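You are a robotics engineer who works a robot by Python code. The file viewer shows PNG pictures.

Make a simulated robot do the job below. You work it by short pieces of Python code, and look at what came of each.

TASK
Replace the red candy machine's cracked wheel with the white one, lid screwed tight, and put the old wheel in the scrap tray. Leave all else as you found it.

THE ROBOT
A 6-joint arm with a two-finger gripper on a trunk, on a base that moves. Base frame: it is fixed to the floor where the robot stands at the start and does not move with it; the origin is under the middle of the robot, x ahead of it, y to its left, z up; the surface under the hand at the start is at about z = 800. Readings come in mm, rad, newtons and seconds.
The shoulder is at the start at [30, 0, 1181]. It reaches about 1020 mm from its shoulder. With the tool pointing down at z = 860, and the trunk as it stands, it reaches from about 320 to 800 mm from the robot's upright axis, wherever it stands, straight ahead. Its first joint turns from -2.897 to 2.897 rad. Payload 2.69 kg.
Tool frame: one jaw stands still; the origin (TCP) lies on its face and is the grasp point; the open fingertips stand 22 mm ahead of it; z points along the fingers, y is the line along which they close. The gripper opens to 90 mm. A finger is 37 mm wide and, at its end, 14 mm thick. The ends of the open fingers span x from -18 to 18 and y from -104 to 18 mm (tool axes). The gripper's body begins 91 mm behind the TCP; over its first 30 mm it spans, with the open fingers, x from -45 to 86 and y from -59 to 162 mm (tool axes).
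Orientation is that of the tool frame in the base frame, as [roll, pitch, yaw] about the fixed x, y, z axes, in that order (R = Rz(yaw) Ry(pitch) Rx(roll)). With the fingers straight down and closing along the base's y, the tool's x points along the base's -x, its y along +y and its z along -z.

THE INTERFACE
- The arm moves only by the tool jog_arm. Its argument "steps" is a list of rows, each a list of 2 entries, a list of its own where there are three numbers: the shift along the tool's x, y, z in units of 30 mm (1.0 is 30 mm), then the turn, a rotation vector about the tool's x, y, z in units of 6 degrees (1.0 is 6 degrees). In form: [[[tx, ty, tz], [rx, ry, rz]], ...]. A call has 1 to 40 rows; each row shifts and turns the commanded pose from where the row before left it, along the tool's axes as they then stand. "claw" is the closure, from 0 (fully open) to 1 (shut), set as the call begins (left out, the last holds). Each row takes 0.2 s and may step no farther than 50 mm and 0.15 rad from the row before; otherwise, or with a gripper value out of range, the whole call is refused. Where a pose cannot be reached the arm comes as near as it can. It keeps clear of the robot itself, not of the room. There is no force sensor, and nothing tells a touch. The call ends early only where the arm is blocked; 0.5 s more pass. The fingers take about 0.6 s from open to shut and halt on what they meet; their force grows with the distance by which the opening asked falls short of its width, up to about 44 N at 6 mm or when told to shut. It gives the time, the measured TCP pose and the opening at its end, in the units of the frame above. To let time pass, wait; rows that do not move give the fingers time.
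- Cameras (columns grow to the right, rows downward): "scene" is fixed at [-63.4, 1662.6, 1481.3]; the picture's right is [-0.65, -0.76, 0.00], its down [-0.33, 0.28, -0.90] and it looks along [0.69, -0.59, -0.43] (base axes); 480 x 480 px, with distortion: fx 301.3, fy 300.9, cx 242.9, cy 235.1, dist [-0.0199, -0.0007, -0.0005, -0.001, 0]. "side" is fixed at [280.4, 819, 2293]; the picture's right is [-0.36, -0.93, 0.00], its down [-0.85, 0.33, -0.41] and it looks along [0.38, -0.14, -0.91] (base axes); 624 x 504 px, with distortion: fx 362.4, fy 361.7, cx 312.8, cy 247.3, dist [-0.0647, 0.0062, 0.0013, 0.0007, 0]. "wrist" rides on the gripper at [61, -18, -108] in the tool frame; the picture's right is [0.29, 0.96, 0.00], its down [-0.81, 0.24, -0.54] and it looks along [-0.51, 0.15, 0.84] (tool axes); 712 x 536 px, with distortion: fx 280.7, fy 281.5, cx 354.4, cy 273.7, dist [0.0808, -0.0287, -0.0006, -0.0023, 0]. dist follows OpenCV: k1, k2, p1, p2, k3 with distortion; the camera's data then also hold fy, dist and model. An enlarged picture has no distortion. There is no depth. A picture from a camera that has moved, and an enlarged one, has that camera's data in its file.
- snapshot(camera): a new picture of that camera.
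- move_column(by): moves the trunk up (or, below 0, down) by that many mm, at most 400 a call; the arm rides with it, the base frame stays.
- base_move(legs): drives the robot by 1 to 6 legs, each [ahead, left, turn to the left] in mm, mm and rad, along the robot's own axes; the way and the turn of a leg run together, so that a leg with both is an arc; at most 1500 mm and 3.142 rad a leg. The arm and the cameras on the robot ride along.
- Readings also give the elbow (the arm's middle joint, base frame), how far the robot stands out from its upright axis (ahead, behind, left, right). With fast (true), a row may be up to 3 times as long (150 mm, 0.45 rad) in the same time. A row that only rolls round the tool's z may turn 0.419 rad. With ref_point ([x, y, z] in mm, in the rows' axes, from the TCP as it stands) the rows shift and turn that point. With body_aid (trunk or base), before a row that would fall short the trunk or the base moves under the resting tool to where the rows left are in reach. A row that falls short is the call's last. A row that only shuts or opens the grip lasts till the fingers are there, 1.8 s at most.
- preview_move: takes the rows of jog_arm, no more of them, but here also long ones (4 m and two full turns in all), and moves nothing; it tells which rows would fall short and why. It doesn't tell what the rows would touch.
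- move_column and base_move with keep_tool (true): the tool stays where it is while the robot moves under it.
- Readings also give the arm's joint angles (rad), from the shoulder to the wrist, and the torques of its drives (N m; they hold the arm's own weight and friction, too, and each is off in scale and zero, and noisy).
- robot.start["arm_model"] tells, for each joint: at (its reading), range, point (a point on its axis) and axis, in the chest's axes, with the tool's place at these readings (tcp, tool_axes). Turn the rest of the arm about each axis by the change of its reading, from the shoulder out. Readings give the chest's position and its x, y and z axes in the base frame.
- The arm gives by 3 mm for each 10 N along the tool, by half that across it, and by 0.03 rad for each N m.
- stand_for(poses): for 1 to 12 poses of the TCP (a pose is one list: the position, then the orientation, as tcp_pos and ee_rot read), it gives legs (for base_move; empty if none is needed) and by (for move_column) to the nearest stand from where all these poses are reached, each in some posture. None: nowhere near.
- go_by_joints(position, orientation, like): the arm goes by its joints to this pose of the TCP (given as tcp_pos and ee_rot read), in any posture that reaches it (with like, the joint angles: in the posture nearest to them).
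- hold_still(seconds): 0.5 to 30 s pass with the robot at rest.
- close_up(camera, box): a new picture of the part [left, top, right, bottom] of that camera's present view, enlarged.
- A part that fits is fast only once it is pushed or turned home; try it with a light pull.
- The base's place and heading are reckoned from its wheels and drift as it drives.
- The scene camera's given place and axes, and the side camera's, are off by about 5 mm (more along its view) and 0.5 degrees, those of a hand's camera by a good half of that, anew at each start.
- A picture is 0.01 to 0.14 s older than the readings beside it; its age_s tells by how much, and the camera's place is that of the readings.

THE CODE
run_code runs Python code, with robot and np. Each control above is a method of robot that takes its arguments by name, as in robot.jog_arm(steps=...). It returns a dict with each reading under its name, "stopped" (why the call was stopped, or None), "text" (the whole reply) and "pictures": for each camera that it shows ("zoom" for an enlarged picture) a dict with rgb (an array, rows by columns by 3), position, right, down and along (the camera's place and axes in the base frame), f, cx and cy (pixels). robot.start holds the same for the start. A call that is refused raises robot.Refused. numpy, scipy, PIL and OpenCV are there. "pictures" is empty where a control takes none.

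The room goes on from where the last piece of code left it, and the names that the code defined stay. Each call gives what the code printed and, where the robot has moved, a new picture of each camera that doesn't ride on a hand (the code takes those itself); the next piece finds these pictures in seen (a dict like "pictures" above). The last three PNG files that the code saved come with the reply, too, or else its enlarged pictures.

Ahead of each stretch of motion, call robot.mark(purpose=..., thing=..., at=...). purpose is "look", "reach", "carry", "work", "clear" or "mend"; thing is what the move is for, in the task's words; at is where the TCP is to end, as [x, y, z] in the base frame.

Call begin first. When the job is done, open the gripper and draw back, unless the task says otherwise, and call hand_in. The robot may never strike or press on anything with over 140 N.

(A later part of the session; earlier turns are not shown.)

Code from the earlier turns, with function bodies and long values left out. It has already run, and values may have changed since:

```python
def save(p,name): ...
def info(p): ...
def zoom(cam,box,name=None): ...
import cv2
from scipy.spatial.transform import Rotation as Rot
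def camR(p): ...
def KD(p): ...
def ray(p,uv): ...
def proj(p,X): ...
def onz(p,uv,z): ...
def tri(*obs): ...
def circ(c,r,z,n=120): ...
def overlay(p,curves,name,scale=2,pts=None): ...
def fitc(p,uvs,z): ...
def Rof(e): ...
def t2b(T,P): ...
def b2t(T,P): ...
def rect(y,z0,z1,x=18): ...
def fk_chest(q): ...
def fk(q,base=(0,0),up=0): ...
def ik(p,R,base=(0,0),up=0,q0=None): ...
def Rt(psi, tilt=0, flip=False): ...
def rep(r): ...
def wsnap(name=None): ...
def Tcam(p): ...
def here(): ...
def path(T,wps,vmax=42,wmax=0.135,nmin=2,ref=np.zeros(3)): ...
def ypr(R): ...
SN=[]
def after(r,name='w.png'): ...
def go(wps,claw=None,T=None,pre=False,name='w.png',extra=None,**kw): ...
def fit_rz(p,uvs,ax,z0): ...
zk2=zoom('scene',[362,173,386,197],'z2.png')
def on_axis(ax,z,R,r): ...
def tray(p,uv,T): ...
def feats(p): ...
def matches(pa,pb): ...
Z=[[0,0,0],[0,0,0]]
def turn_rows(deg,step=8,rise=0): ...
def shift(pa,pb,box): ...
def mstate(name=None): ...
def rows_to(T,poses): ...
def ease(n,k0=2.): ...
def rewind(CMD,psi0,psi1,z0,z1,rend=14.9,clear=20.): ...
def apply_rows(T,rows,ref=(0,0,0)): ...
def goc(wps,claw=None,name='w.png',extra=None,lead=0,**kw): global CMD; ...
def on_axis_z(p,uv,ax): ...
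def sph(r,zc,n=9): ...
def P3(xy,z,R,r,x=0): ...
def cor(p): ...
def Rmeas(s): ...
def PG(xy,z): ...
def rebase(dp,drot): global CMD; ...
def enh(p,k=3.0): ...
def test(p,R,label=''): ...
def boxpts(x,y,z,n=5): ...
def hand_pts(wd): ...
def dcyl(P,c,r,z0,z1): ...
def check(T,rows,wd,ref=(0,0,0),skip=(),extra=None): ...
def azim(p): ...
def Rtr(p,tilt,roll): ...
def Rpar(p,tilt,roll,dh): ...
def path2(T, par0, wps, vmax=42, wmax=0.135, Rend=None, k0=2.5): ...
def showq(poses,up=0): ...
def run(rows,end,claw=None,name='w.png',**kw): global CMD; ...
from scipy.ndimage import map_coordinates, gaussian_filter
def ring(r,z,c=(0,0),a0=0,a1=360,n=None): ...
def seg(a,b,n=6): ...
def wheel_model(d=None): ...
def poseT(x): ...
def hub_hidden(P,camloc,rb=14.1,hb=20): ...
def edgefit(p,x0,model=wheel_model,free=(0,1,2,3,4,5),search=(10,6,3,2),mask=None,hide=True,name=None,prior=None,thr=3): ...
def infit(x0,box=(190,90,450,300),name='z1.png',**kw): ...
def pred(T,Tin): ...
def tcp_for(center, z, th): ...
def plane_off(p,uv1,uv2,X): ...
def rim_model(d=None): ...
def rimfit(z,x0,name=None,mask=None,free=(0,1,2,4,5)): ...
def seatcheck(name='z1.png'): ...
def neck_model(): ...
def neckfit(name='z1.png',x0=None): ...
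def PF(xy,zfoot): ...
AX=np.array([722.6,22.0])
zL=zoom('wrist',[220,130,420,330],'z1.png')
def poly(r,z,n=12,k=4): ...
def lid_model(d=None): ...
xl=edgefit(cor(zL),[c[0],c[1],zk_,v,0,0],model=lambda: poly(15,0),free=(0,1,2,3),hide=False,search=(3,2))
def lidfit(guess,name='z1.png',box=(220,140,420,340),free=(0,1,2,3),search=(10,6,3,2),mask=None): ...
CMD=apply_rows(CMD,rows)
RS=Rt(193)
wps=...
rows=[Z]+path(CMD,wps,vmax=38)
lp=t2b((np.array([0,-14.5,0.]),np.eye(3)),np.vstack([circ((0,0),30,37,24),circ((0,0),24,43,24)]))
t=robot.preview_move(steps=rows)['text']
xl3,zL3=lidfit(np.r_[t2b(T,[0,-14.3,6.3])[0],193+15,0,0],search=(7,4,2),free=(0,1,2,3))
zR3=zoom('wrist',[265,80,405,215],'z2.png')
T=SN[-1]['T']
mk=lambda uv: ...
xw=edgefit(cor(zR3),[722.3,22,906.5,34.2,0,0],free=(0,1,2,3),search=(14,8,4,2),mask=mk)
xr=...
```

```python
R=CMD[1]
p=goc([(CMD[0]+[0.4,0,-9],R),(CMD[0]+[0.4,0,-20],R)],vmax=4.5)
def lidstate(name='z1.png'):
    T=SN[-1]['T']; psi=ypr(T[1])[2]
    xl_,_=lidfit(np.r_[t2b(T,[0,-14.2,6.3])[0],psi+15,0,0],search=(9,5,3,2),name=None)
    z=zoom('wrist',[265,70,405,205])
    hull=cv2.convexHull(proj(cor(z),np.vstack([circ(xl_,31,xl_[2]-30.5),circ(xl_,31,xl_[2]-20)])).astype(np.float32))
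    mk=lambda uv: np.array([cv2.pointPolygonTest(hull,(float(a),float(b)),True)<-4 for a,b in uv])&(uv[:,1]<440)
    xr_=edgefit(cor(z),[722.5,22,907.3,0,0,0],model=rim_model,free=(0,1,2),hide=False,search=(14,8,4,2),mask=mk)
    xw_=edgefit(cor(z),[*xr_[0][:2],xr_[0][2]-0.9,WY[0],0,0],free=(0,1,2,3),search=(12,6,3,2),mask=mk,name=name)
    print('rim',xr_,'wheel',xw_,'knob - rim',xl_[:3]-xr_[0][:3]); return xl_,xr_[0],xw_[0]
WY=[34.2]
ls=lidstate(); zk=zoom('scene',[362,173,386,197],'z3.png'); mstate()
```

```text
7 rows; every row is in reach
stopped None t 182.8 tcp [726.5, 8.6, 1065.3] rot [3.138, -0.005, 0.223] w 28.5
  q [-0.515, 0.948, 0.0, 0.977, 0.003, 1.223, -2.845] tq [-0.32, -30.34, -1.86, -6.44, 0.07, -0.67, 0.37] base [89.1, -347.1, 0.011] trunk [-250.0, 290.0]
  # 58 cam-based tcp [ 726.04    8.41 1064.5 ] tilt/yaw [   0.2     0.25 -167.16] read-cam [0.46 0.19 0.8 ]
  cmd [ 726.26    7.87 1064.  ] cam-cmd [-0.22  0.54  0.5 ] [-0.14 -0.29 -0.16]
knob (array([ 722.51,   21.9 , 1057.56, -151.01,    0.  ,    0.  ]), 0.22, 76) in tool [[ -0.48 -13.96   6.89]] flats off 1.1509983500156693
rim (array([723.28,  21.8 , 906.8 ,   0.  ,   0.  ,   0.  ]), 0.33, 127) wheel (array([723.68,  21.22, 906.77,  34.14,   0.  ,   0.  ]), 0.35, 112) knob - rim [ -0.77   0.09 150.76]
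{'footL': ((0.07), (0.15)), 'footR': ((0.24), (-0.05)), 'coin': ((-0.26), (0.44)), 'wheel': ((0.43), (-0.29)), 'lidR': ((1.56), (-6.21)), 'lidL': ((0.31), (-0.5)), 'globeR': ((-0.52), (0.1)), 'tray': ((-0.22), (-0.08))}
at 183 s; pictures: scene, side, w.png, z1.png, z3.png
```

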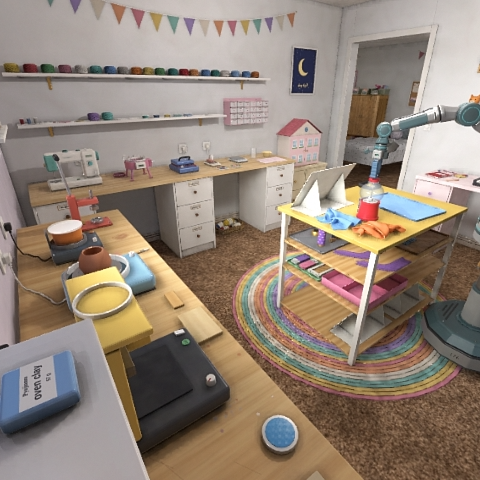

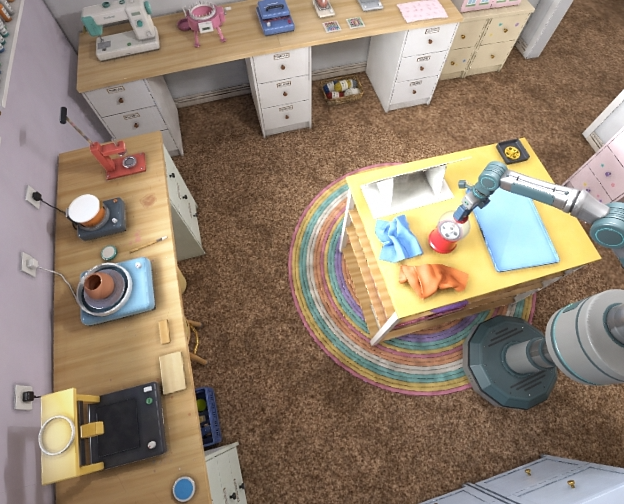

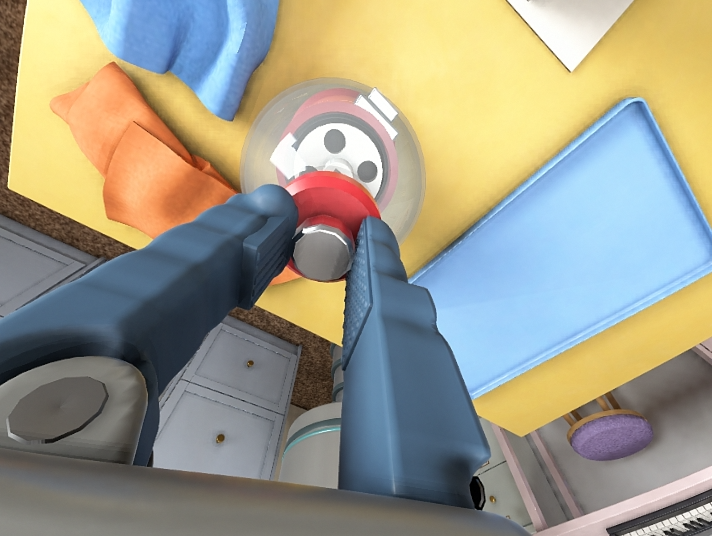

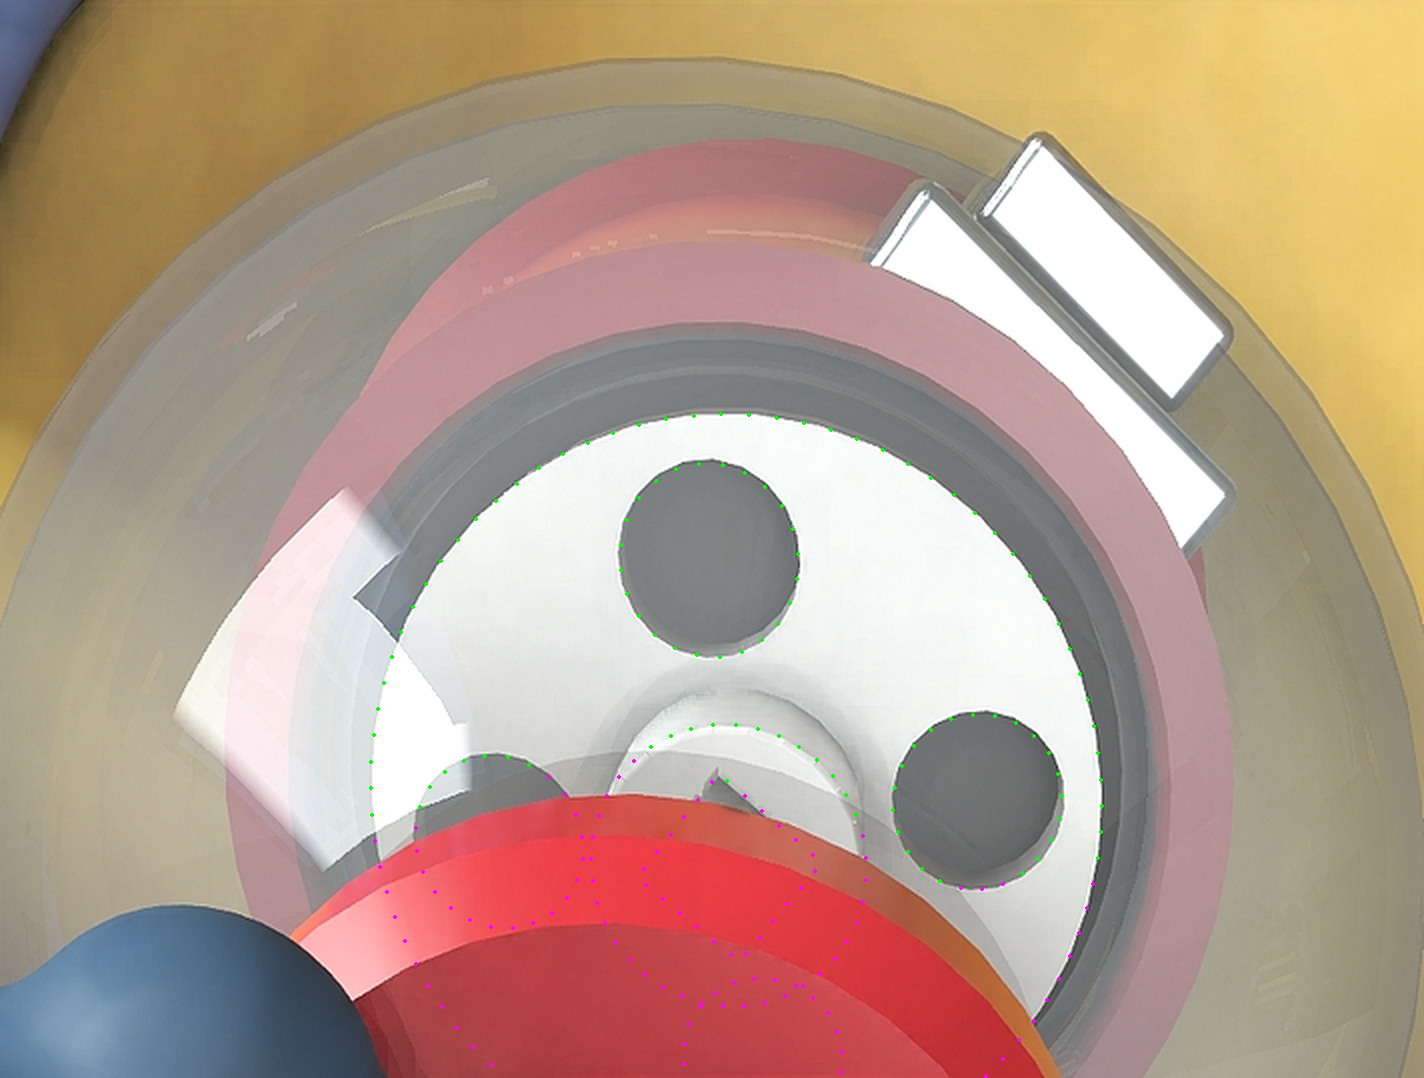

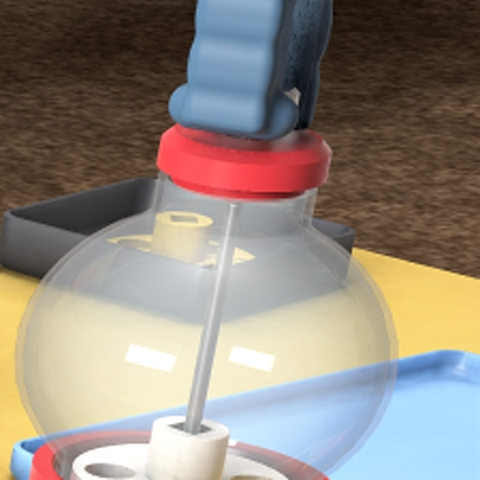

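```python
def lidh(z):
    a=gaussian_filter(z['rgb'].astype(np.float32),(1,1,0)); out=[]
    for c0,c1 in ((160,168),(318,326)):
        red=(a[150:215,c0:c1,0]-a[150:215,c0:c1,2]).mean(1); g=-np.gradient(red); k=g.argmax(); w_=g[k-2:k+3]; out.append(150+(w_*np.arange(k-2,k+3)).sum()/w_.sum())
    return np.array(out)
H0=lidh(zk2); print('tight at first',H0,'now',(H0-lidh(zk))/3.25)
REF=[-0.2,-14.3,0]
robot.mark(purpose='work',thing="screw the lid on",at=list(P3(AX,1064,Rt(193-330),14.5)))
rows=turn_rows(-330,step=8.5,rise=-2.0); t0=CMD[1].T@np.array([-1.0,0.5,0])/30
rows[0][0]=list(np.array(rows[0][0])+t0)
print(len(rows),robot.preview_move(steps=rows,ref_point=REF)['text'])
p=run(rows,apply_rows(CMD,rows,REF),ref_point=REF)
ls=lidstate(); zk=zoom('scene',[362,173,386,197],'z3.png'); mstate(); print('lid above tight',(H0-lidh(zk))/3.25)
```

```text
tight at first [183.95 170.1 ] now [ 3.69 -4.58]
40 every row is in reach
stopped None t 191.3 tcp [733.7, 13.1, 1065.7] rot [-3.141, -0.001, 0.75] w 28.5
  q [-0.513, 0.977, 0.0, 0.922, 0.009, 1.251, 2.908] tq [-1.93, -28.57, -2.02, -3.76, 0.37, -0.54, 0.43] base [89.1, -347.1, 0.011] trunk [-250.0, 290.0]
  # 59 cam-based tcp [ 732.45   11.98 1063.63] tilt/yaw [   0.05    0.08 -137.01] read-cam [1.25 1.12 2.07]
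  cmd [ 731.75   11.94 1062.  ] cam-cmd [0.7  0.05 1.63] [ 0.02 -0.09 -0.01]
knob (array([ 722.58,   21.83, 1056.67, -122.6 ,    0.  ,    0.  ]), 0.22, 82) in tool [[ -0.52 -13.94   6.95]] flats off -0.5888533805173068
rim (array([723.32,  22.2 , 906.69,   0.  ,   0.  ,   0.  ]), 0.3, 128) wheel (array([723.73,  21.67, 906.5 ,  34.07,   0.  ,   0.  ]), 0.3, 106) knob - rim [ -0.74  -0.37 149.97]
{'footL': ((0.06), (0.12)), 'footR': ((0.05), (-0.15)), 'coin': ((-0.32), (0.38)), 'wheel': ((0.38), (-0.28)), 'lidR': ((1.22), (-5.08)), 'lidL': ((0.64), (-2.14)), 'globeR': ((-0.55), (0.1)), 'tray': ((-0.24), (-0.08))}
lid above tight [ 2.77 -5.2 ]
at 191 s; pictures: scene, side, w.png, z1.png, z3.png
```

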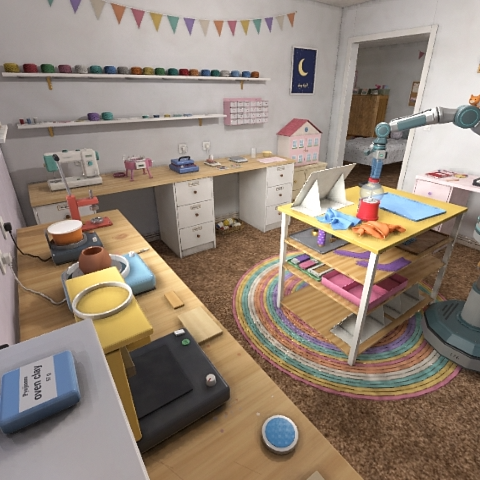

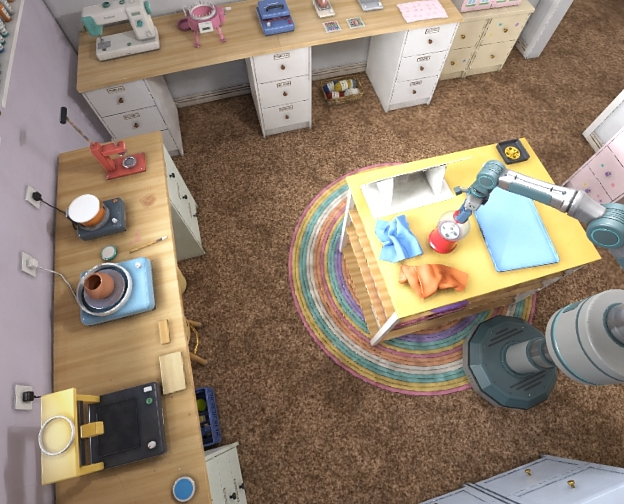

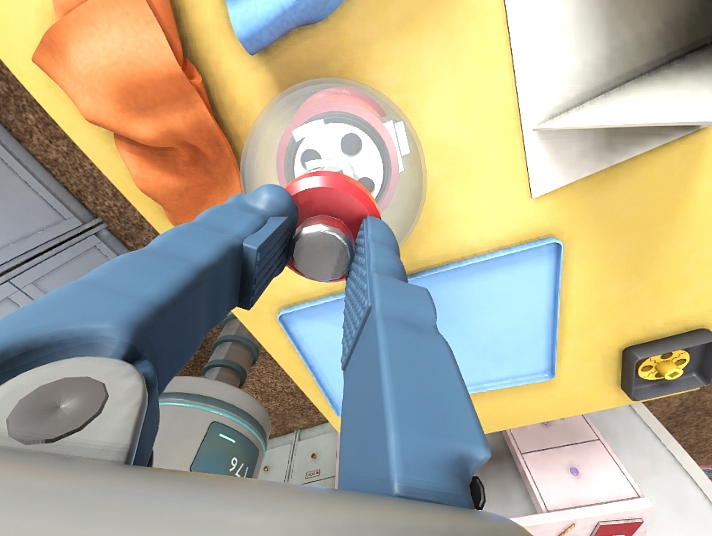

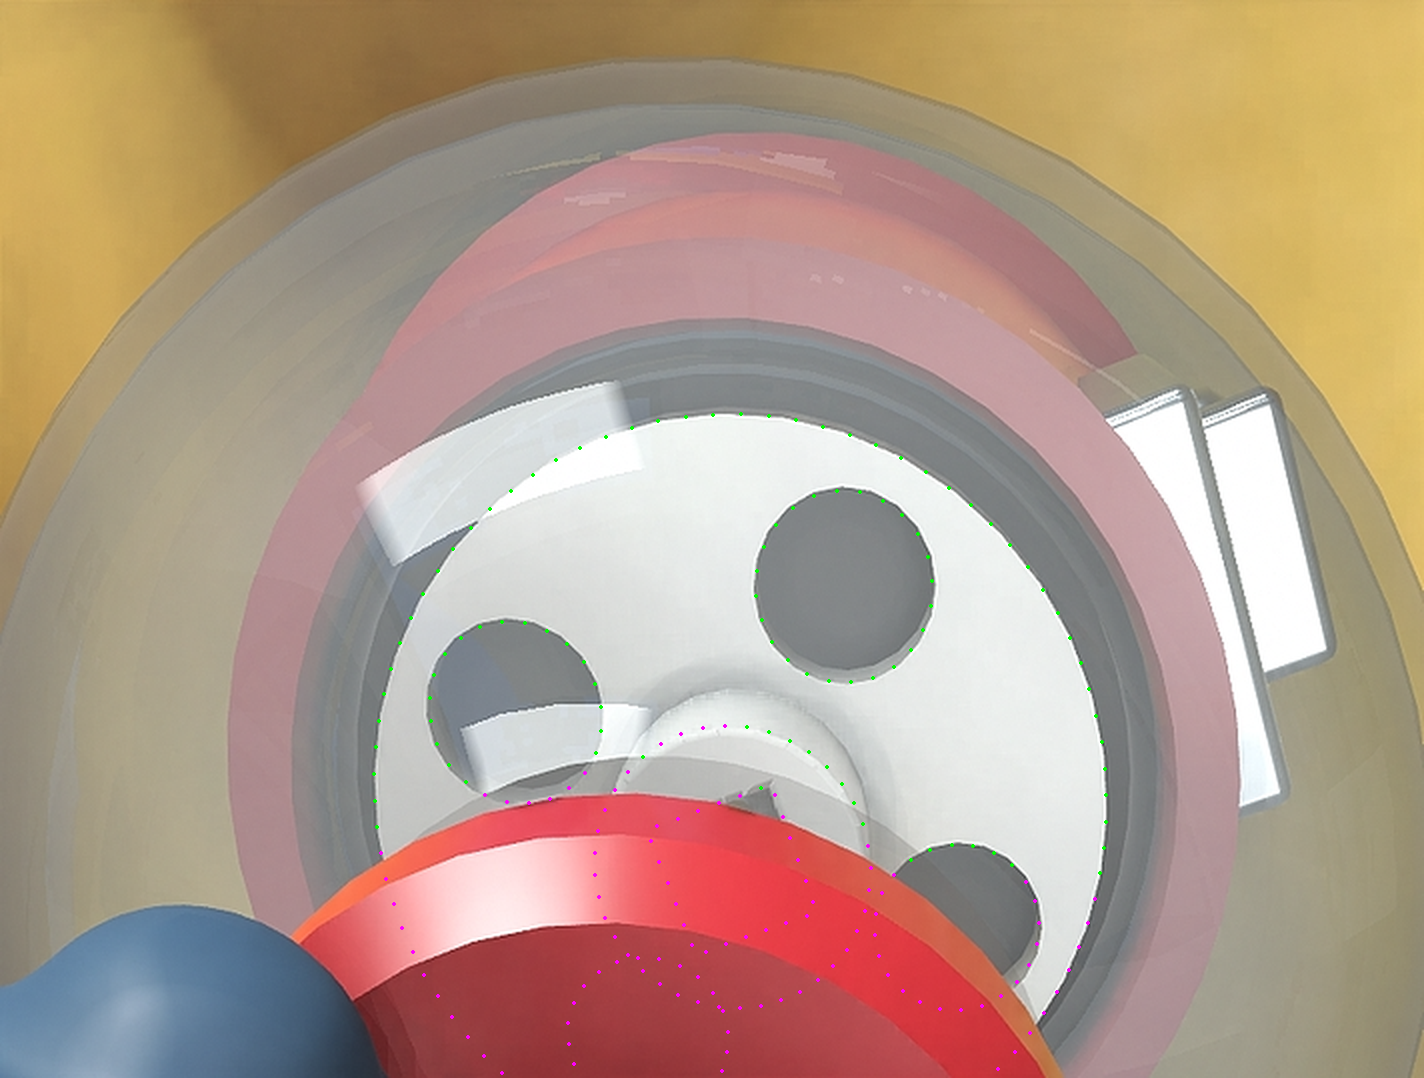

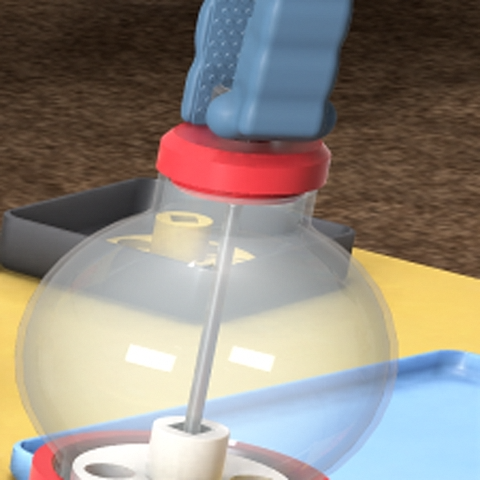

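```python
AX=np.array([722.2,22.1]); TURNED=330
def regrip(zc):
    global CMD
    psi0=ypr(CMD[1])[2]; psi0=psi0 if psi0<150 else psi0
    rows,CM2=rewind(CMD,-137,193,zc+1.5,zc,rend=14.9,clear=19.5)
    robot.mark(purpose='work',thing="screw the lid on: take the knob anew",at=list(CM2[0]))
    p=run(rows,CM2,claw=0.52,fast=True)
    T=SN[-1]['T']
    x,z=lidfit(np.r_[t2b(T,[0,-14.9,6.5])[0],193+15,0,0],search=(12,7,4,2)); return x
x=regrip(1062.3); zk=zoom('scene',[362,173,386,197],'z3.png'); print('lid above tight',(H0-lidh(zk))/3.25)
```

```text
stopped None t 196.1 tcp [726.8, 6.1, 1065.9] rot [3.139, -0.005, 0.225] w 43.6
  q [-0.513, 0.949, 0.0, 0.976, 0.002, 1.225, -2.85] tq [-4.57, -25.59, -1.95, -3.23, 0.98, -0.87, 0.49] base [89.1, -347.1, 0.011] trunk [-250.0, 290.0]
  # 60 cam-based tcp [ 727.11    5.59 1065.14] tilt/yaw [   0.12    0.28 -167.07] read-cam [-0.31  0.51  0.76]
  cmd [ 725.55    7.58 1062.3 ] cam-cmd [ 1.56 -1.99  2.84] [-0.05 -0.3  -0.07]
knob (array([ 722.97,   21.8 , 1058.47,  205.36,    0.  ,    0.  ]), 0.29, 92) in tool [[ -0.44 -16.74   6.63]] flats off -2.5687814439254453
lid above tight [ 3.68 -4.59]
at 196 s; pictures: scene, side, w.png, z1.png, z3.png
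```

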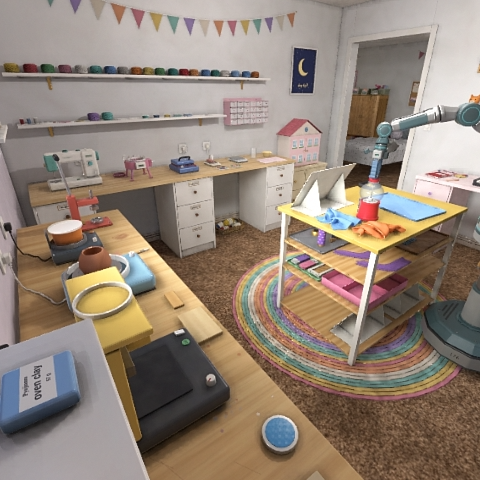

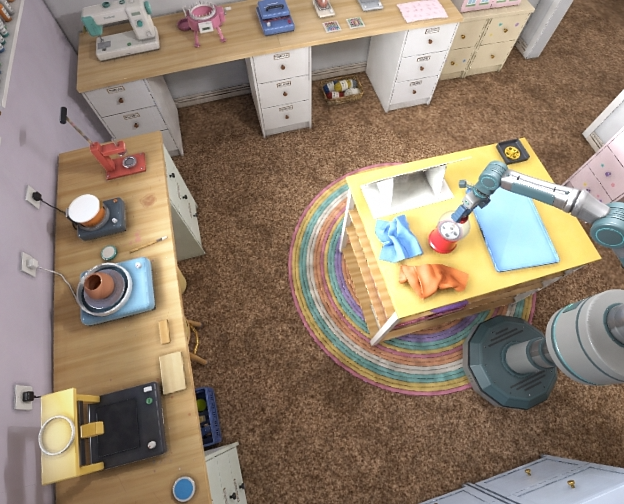

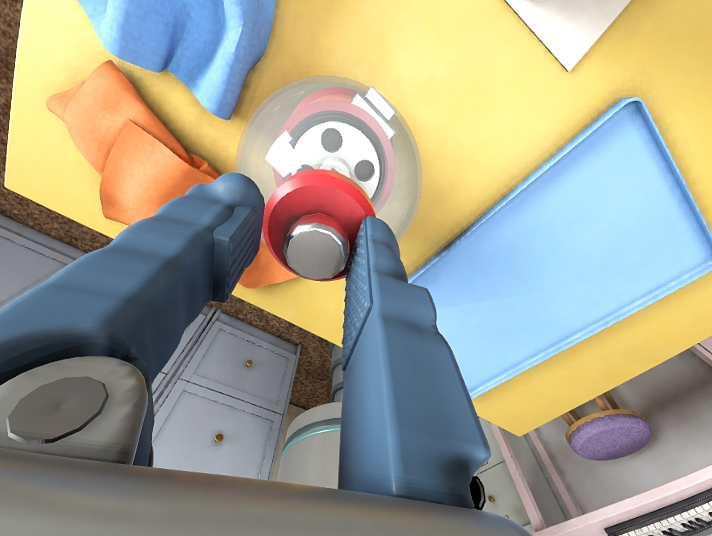

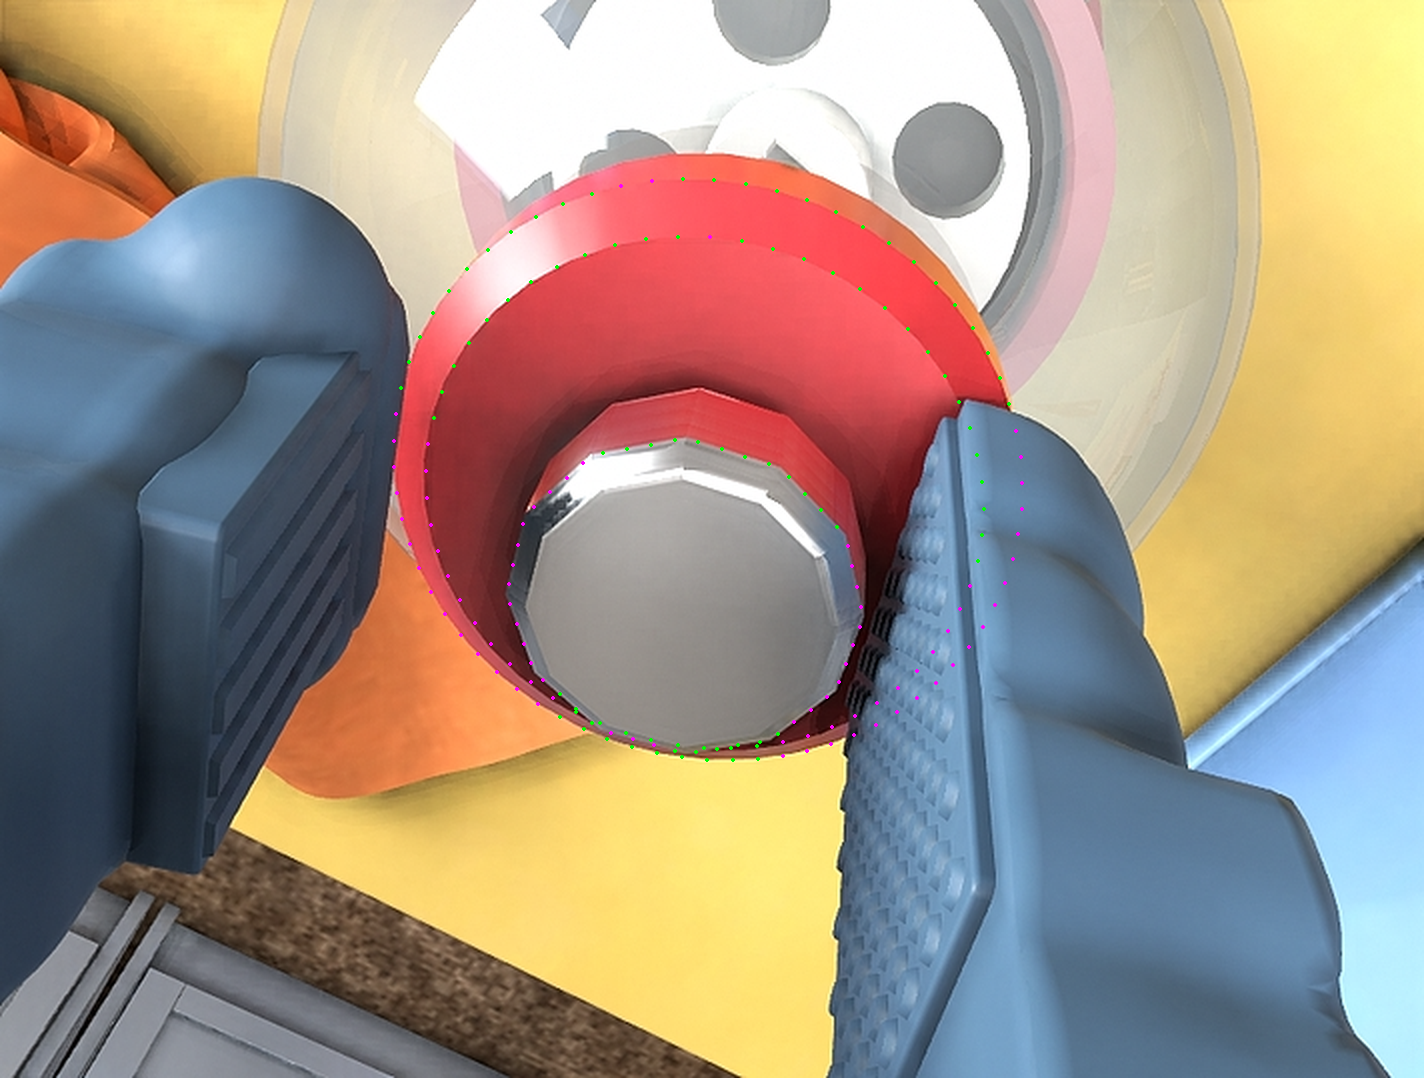

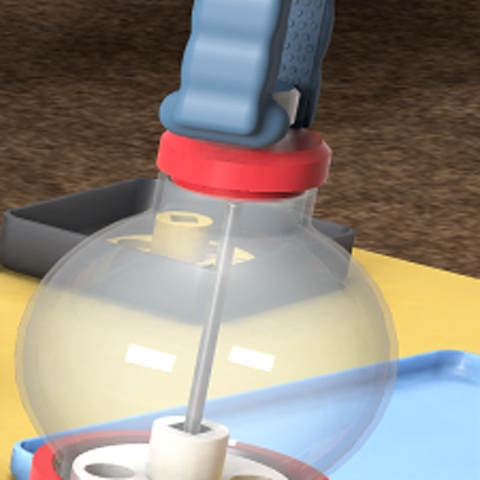

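```python
robot.mark(purpose='mend',thing="the lid, turned back by the fingertip",at=list(CMD[0]+[0,0,4]))
p=goc([(CMD[0]+[0.3,-0.4,4.0],CMD[1])],nmin=1)
T=SN[-1]['T']; x,z=lidfit(np.r_[t2b(T,[0,-14.9,7.2])[0],193+13,0,0],search=(12,7,4,2))
```

```text
1 rows; every row is in reach
stopped None t 196.6 tcp [727.6, 7.5, 1066.1] rot [3.137, -0.004, 0.225] w 43.6
  q [-0.513, 0.949, 0.0, 0.972, 0.002, 1.229, -2.848] tq [-3.35, -29.83, -1.99, -4.77, 0.83, -0.41, 0.44] base [89.1, -347.1, 0.011] trunk [-250.0, 290.0]
  # 61 cam-based tcp [ 727.58    7.34 1064.54] tilt/yaw [   0.34    0.16 -167.08] read-cam [0.02 0.16 1.56]
  cmd [ 725.85    7.18 1066.3 ] cam-cmd [ 1.73  0.16 -1.76] [-0.3  -0.23 -0.08]
knob (array([ 722.88,   22.02, 1057.63,  205.19,    0.  ,    0.  ]), 0.24, 92) in tool [[ -1.32 -15.4    6.81]] flats off -2.729096503222877
at 197 s; pictures: scene, side, w.png, z1.png
```

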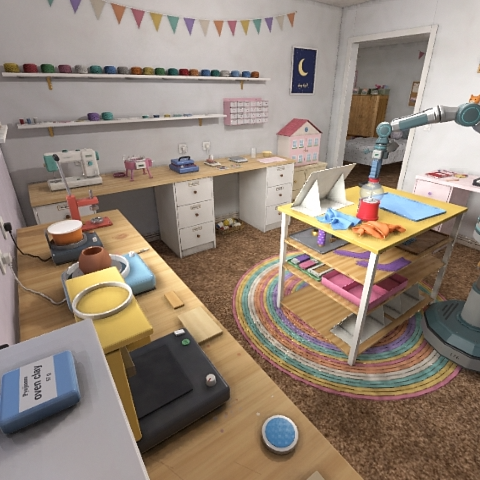

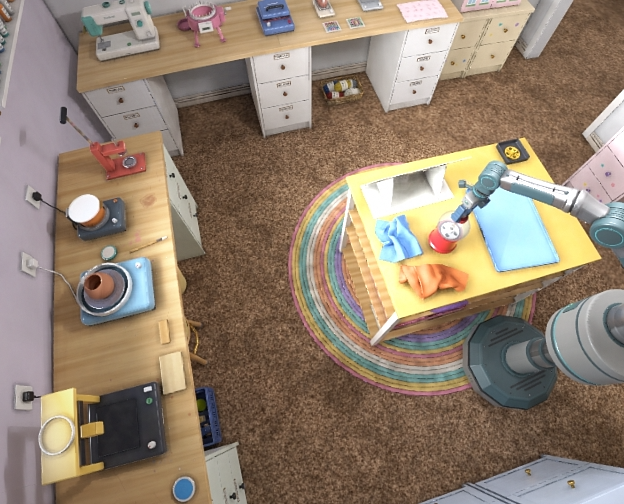

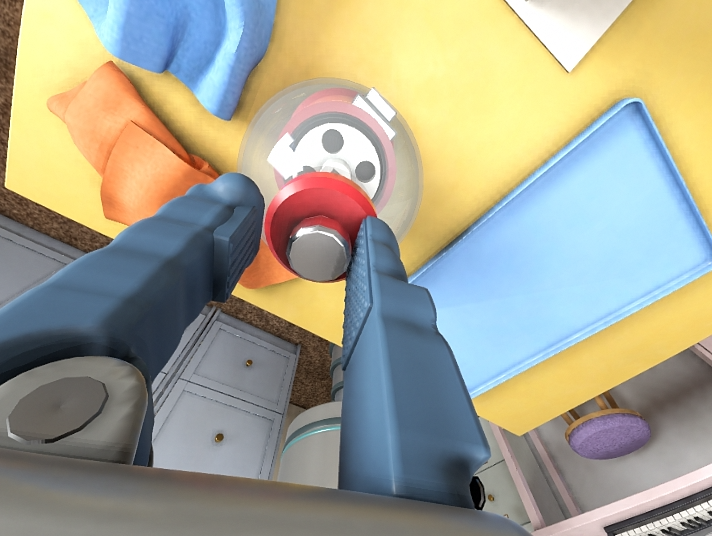

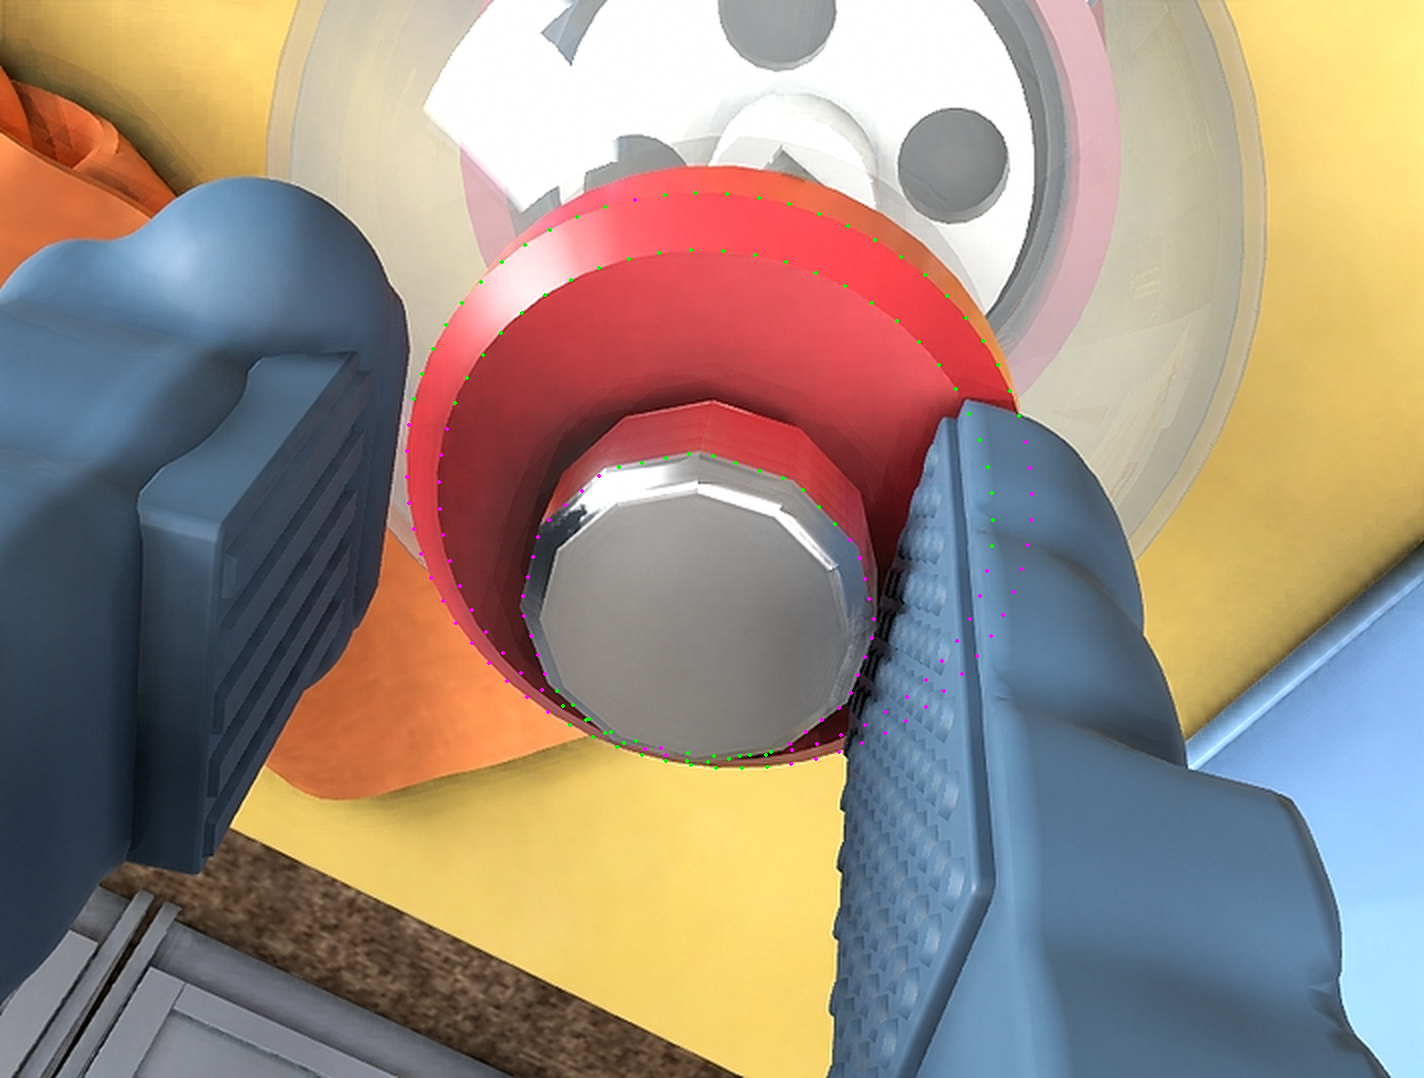

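```python
rebase([0.6,0,-2.5],[-0.1,-0.25,-0.1])
REF=[-0.8,-14.2,0]
def stroke(deg,rise=-1.0,lead=True,step=8.6):
    rows=([Z] if lead else [])+turn_rows(-deg,step=step,rise=rise)
    if len(rows)>40: rows=([Z] if lead else [])+turn_rows(-deg,step=8.59,rise=rise)
    assert len(rows)<=40,len(rows)
    p=run(rows,apply_rows(CMD,rows,REF),ref_point=REF,claw=1.0)
robot.mark(purpose='work',thing="screw the lid on",at=list(P3(AX,1064,Rt(193-330),14.5)))
rows=[Z]+[[[0,0,0.9/39/30],[0,0,330/39/6]]]*39
p=run(rows,apply_rows(CMD,rows,REF),ref_point=REF,claw=1.0)
ls=lidstate(); zk=zoom('scene',[362,173,386,197],'z3.png'); mstate(); print('lid above tight',(H0-lidh(zk))/3.25)
```

```text
stopped None t 205.5 tcp [734.0, 14.0, 1064.3] rot [3.135, -0.004, 0.742] w 28.4
  q [-0.515, 0.969, 0.0, 0.935, 0.003, 1.243, 2.918] tq [-1.26, -30.68, -1.94, -3.83, -0.14, 0.92, 0.36] base [89.1, -347.1, 0.011] trunk [-250.0, 290.0]
  # 62 cam-based tcp [ 733.3    12.88 1064.37] tilt/yaw [   0.29    0.21 -137.47] read-cam [ 0.7   1.12 -0.07]
  cmd [ 732.76   10.99 1062.92] cam-cmd [0.54 1.9  1.45] [ 0.03 -0.1  -0.37]
knob (array([ 723.02,   22.31, 1057.58, -126.21,    0.  ,    0.  ]), 0.26, 82) in tool [[ -1.23 -13.93   6.72]] flats off -3.737837936376039
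rim (array([723.76,  22.67, 907.56,   0.  ,   0.  ,   0.  ]), 0.49, 125) wheel (array([724.15,  22.16, 907.28,  34.04,   0.  ,   0.  ]), 0.52, 107) knob - rim [ -0.74  -0.36 150.01]
{'footL': ((0.02), (0.14)), 'footR': ((0.03), (-0.2)), 'coin': ((-0.3), (0.3)), 'wheel': ((0.5), (-0.36)), 'lidR': ((1.45), (-5.1)), 'lidL': ((0.81), (-2.5)), 'globeR': ((-0.24), (0.02)), 'tray': ((-0.18), (-0.06))}
lid above tight [ 3.04 -5.23]
at 206 s; pictures: scene, side, w.png, z1.png, z3.png
```

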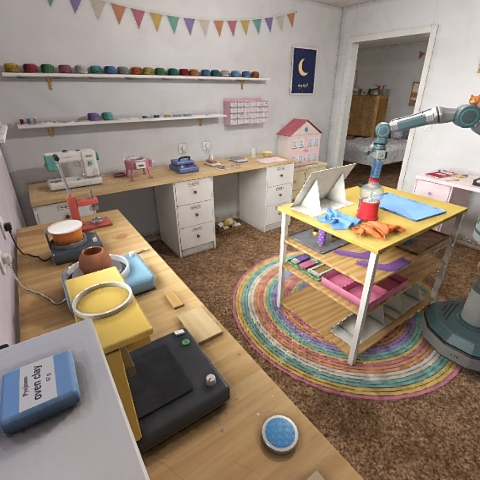

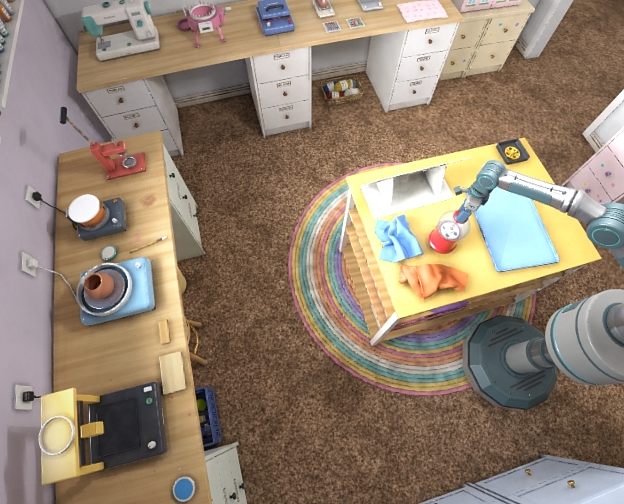

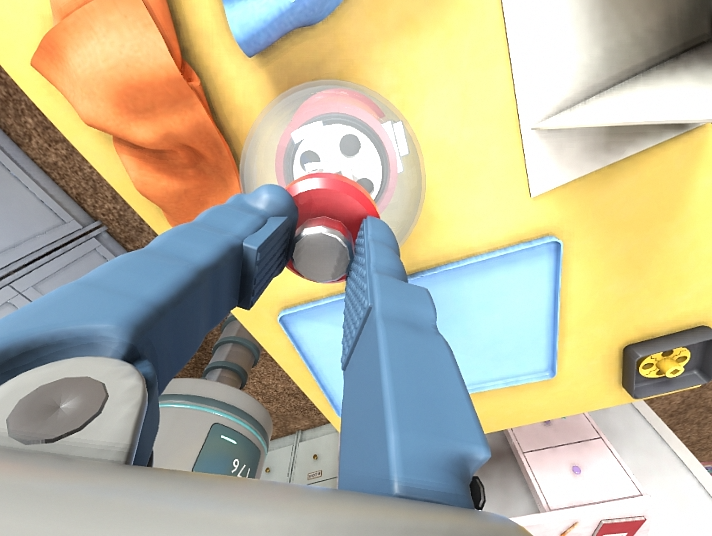

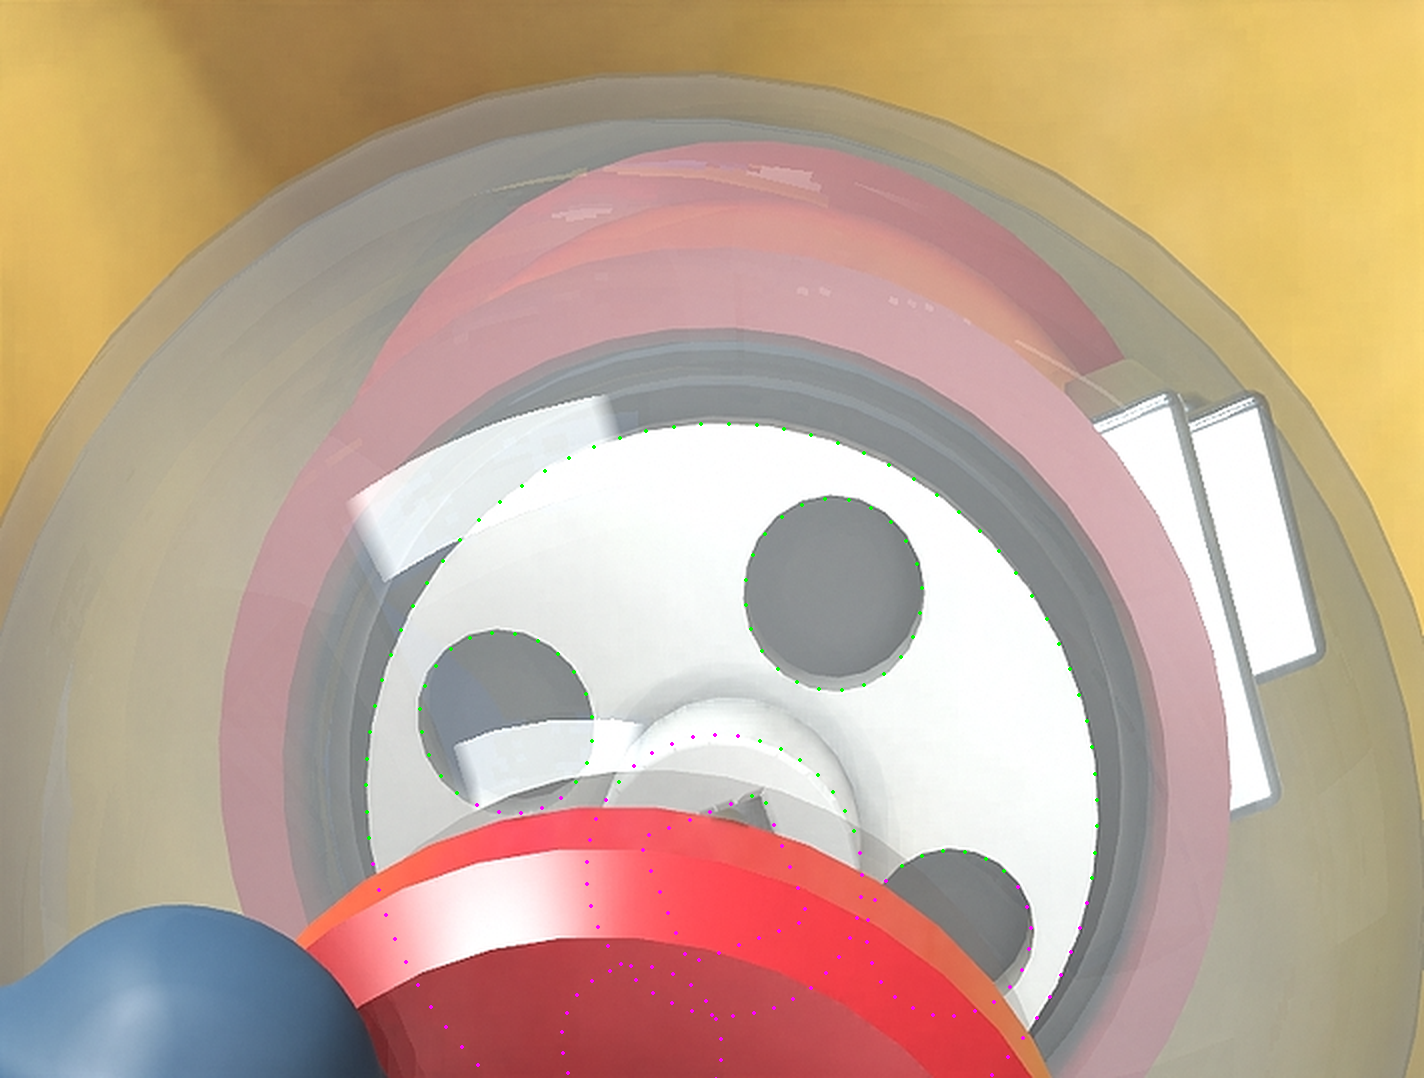

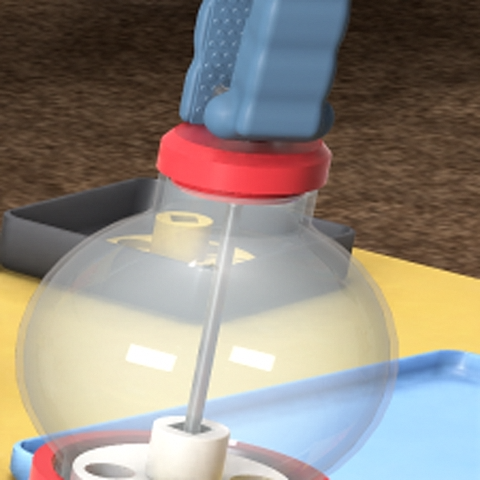

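```python
AX=np.array([722.7,21.9])
def regrip(zc,zup,dpsi=0):
    global CMD
    psi0=ypr(CMD[1])[2]; psi1=193+dpsi
    R0=CMD[1]
    poses=[CMD,(on_axis(AX,zup-2,R0,18.5),R0)]
    n=int(np.ceil(abs(psi1-psi0)/21))+2; rs=Rot.from_matrix(R0@Rt(psi0).T).as_rotvec()
    for k,u in enumerate(ease(n)):
        R=Rot.from_rotvec(rs*max(0,1-k/4)).as_matrix()@Rt(psi0+u*(psi1-psi0)); poses.append((on_axis(AX,zup,R,19.5),R))
    poses+=[(on_axis(AX,(zc+zup)/2-1,R,17.5),R),(on_axis(AX,zc,R,14.8),R)]
    robot.mark(purpose='work',thing="screw the lid on: take the knob anew",at=list(poses[-1][0]))
    p=run(rows_to(CMD,poses),poses[-1],claw=0.52,fast=True)
    T=SN[-1]['T']
    x,z=lidfit(np.r_[t2b(T,[0,-14.9,7.5])[0],psi1+15,0,0],search=(12,7,4,2))
    zk=zoom('scene',[362,173,386,197],'z3.png'); print('lid above tight',((H0-lidh(zk))/3.25)[0]); return x
x=regrip(1063.8,1070.5,dpsi=-3)
```

```text
stopped None t 210.7 tcp [726.8, 9.5, 1064.7] rot [3.141, 0.002, 0.17] w 43.7
  q [-0.513, 0.948, 0.0, 0.977, 0.007, 1.229, -2.796] tq [-1.74, -31.53, -1.89, -5.76, 0.36, -0.18, 0.42] base [89.1, -347.1, 0.011] trunk [-250.0, 290.0]
  # 63 cam-based tcp [ 726.09    8.93 1065.03] tilt/yaw [   0.06   -0.2  -170.15] read-cam [ 0.71  0.57 -0.33]
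  cmd [ 725.27    7.32 1063.8 ] cam-cmd [0.82 1.61 1.23] [-0.1   0.18 -0.15]
knob (array([ 723.1 ,   23.06, 1058.06,  204.62,    0.  ,    0.  ]), 0.24, 91) in tool [[ -0.51 -14.44   6.95]] flats off -0.2375163396144444
lid above tight 2.7660415632379998
at 211 s; pictures: scene, side, w.png, z1.png, z3.png
```

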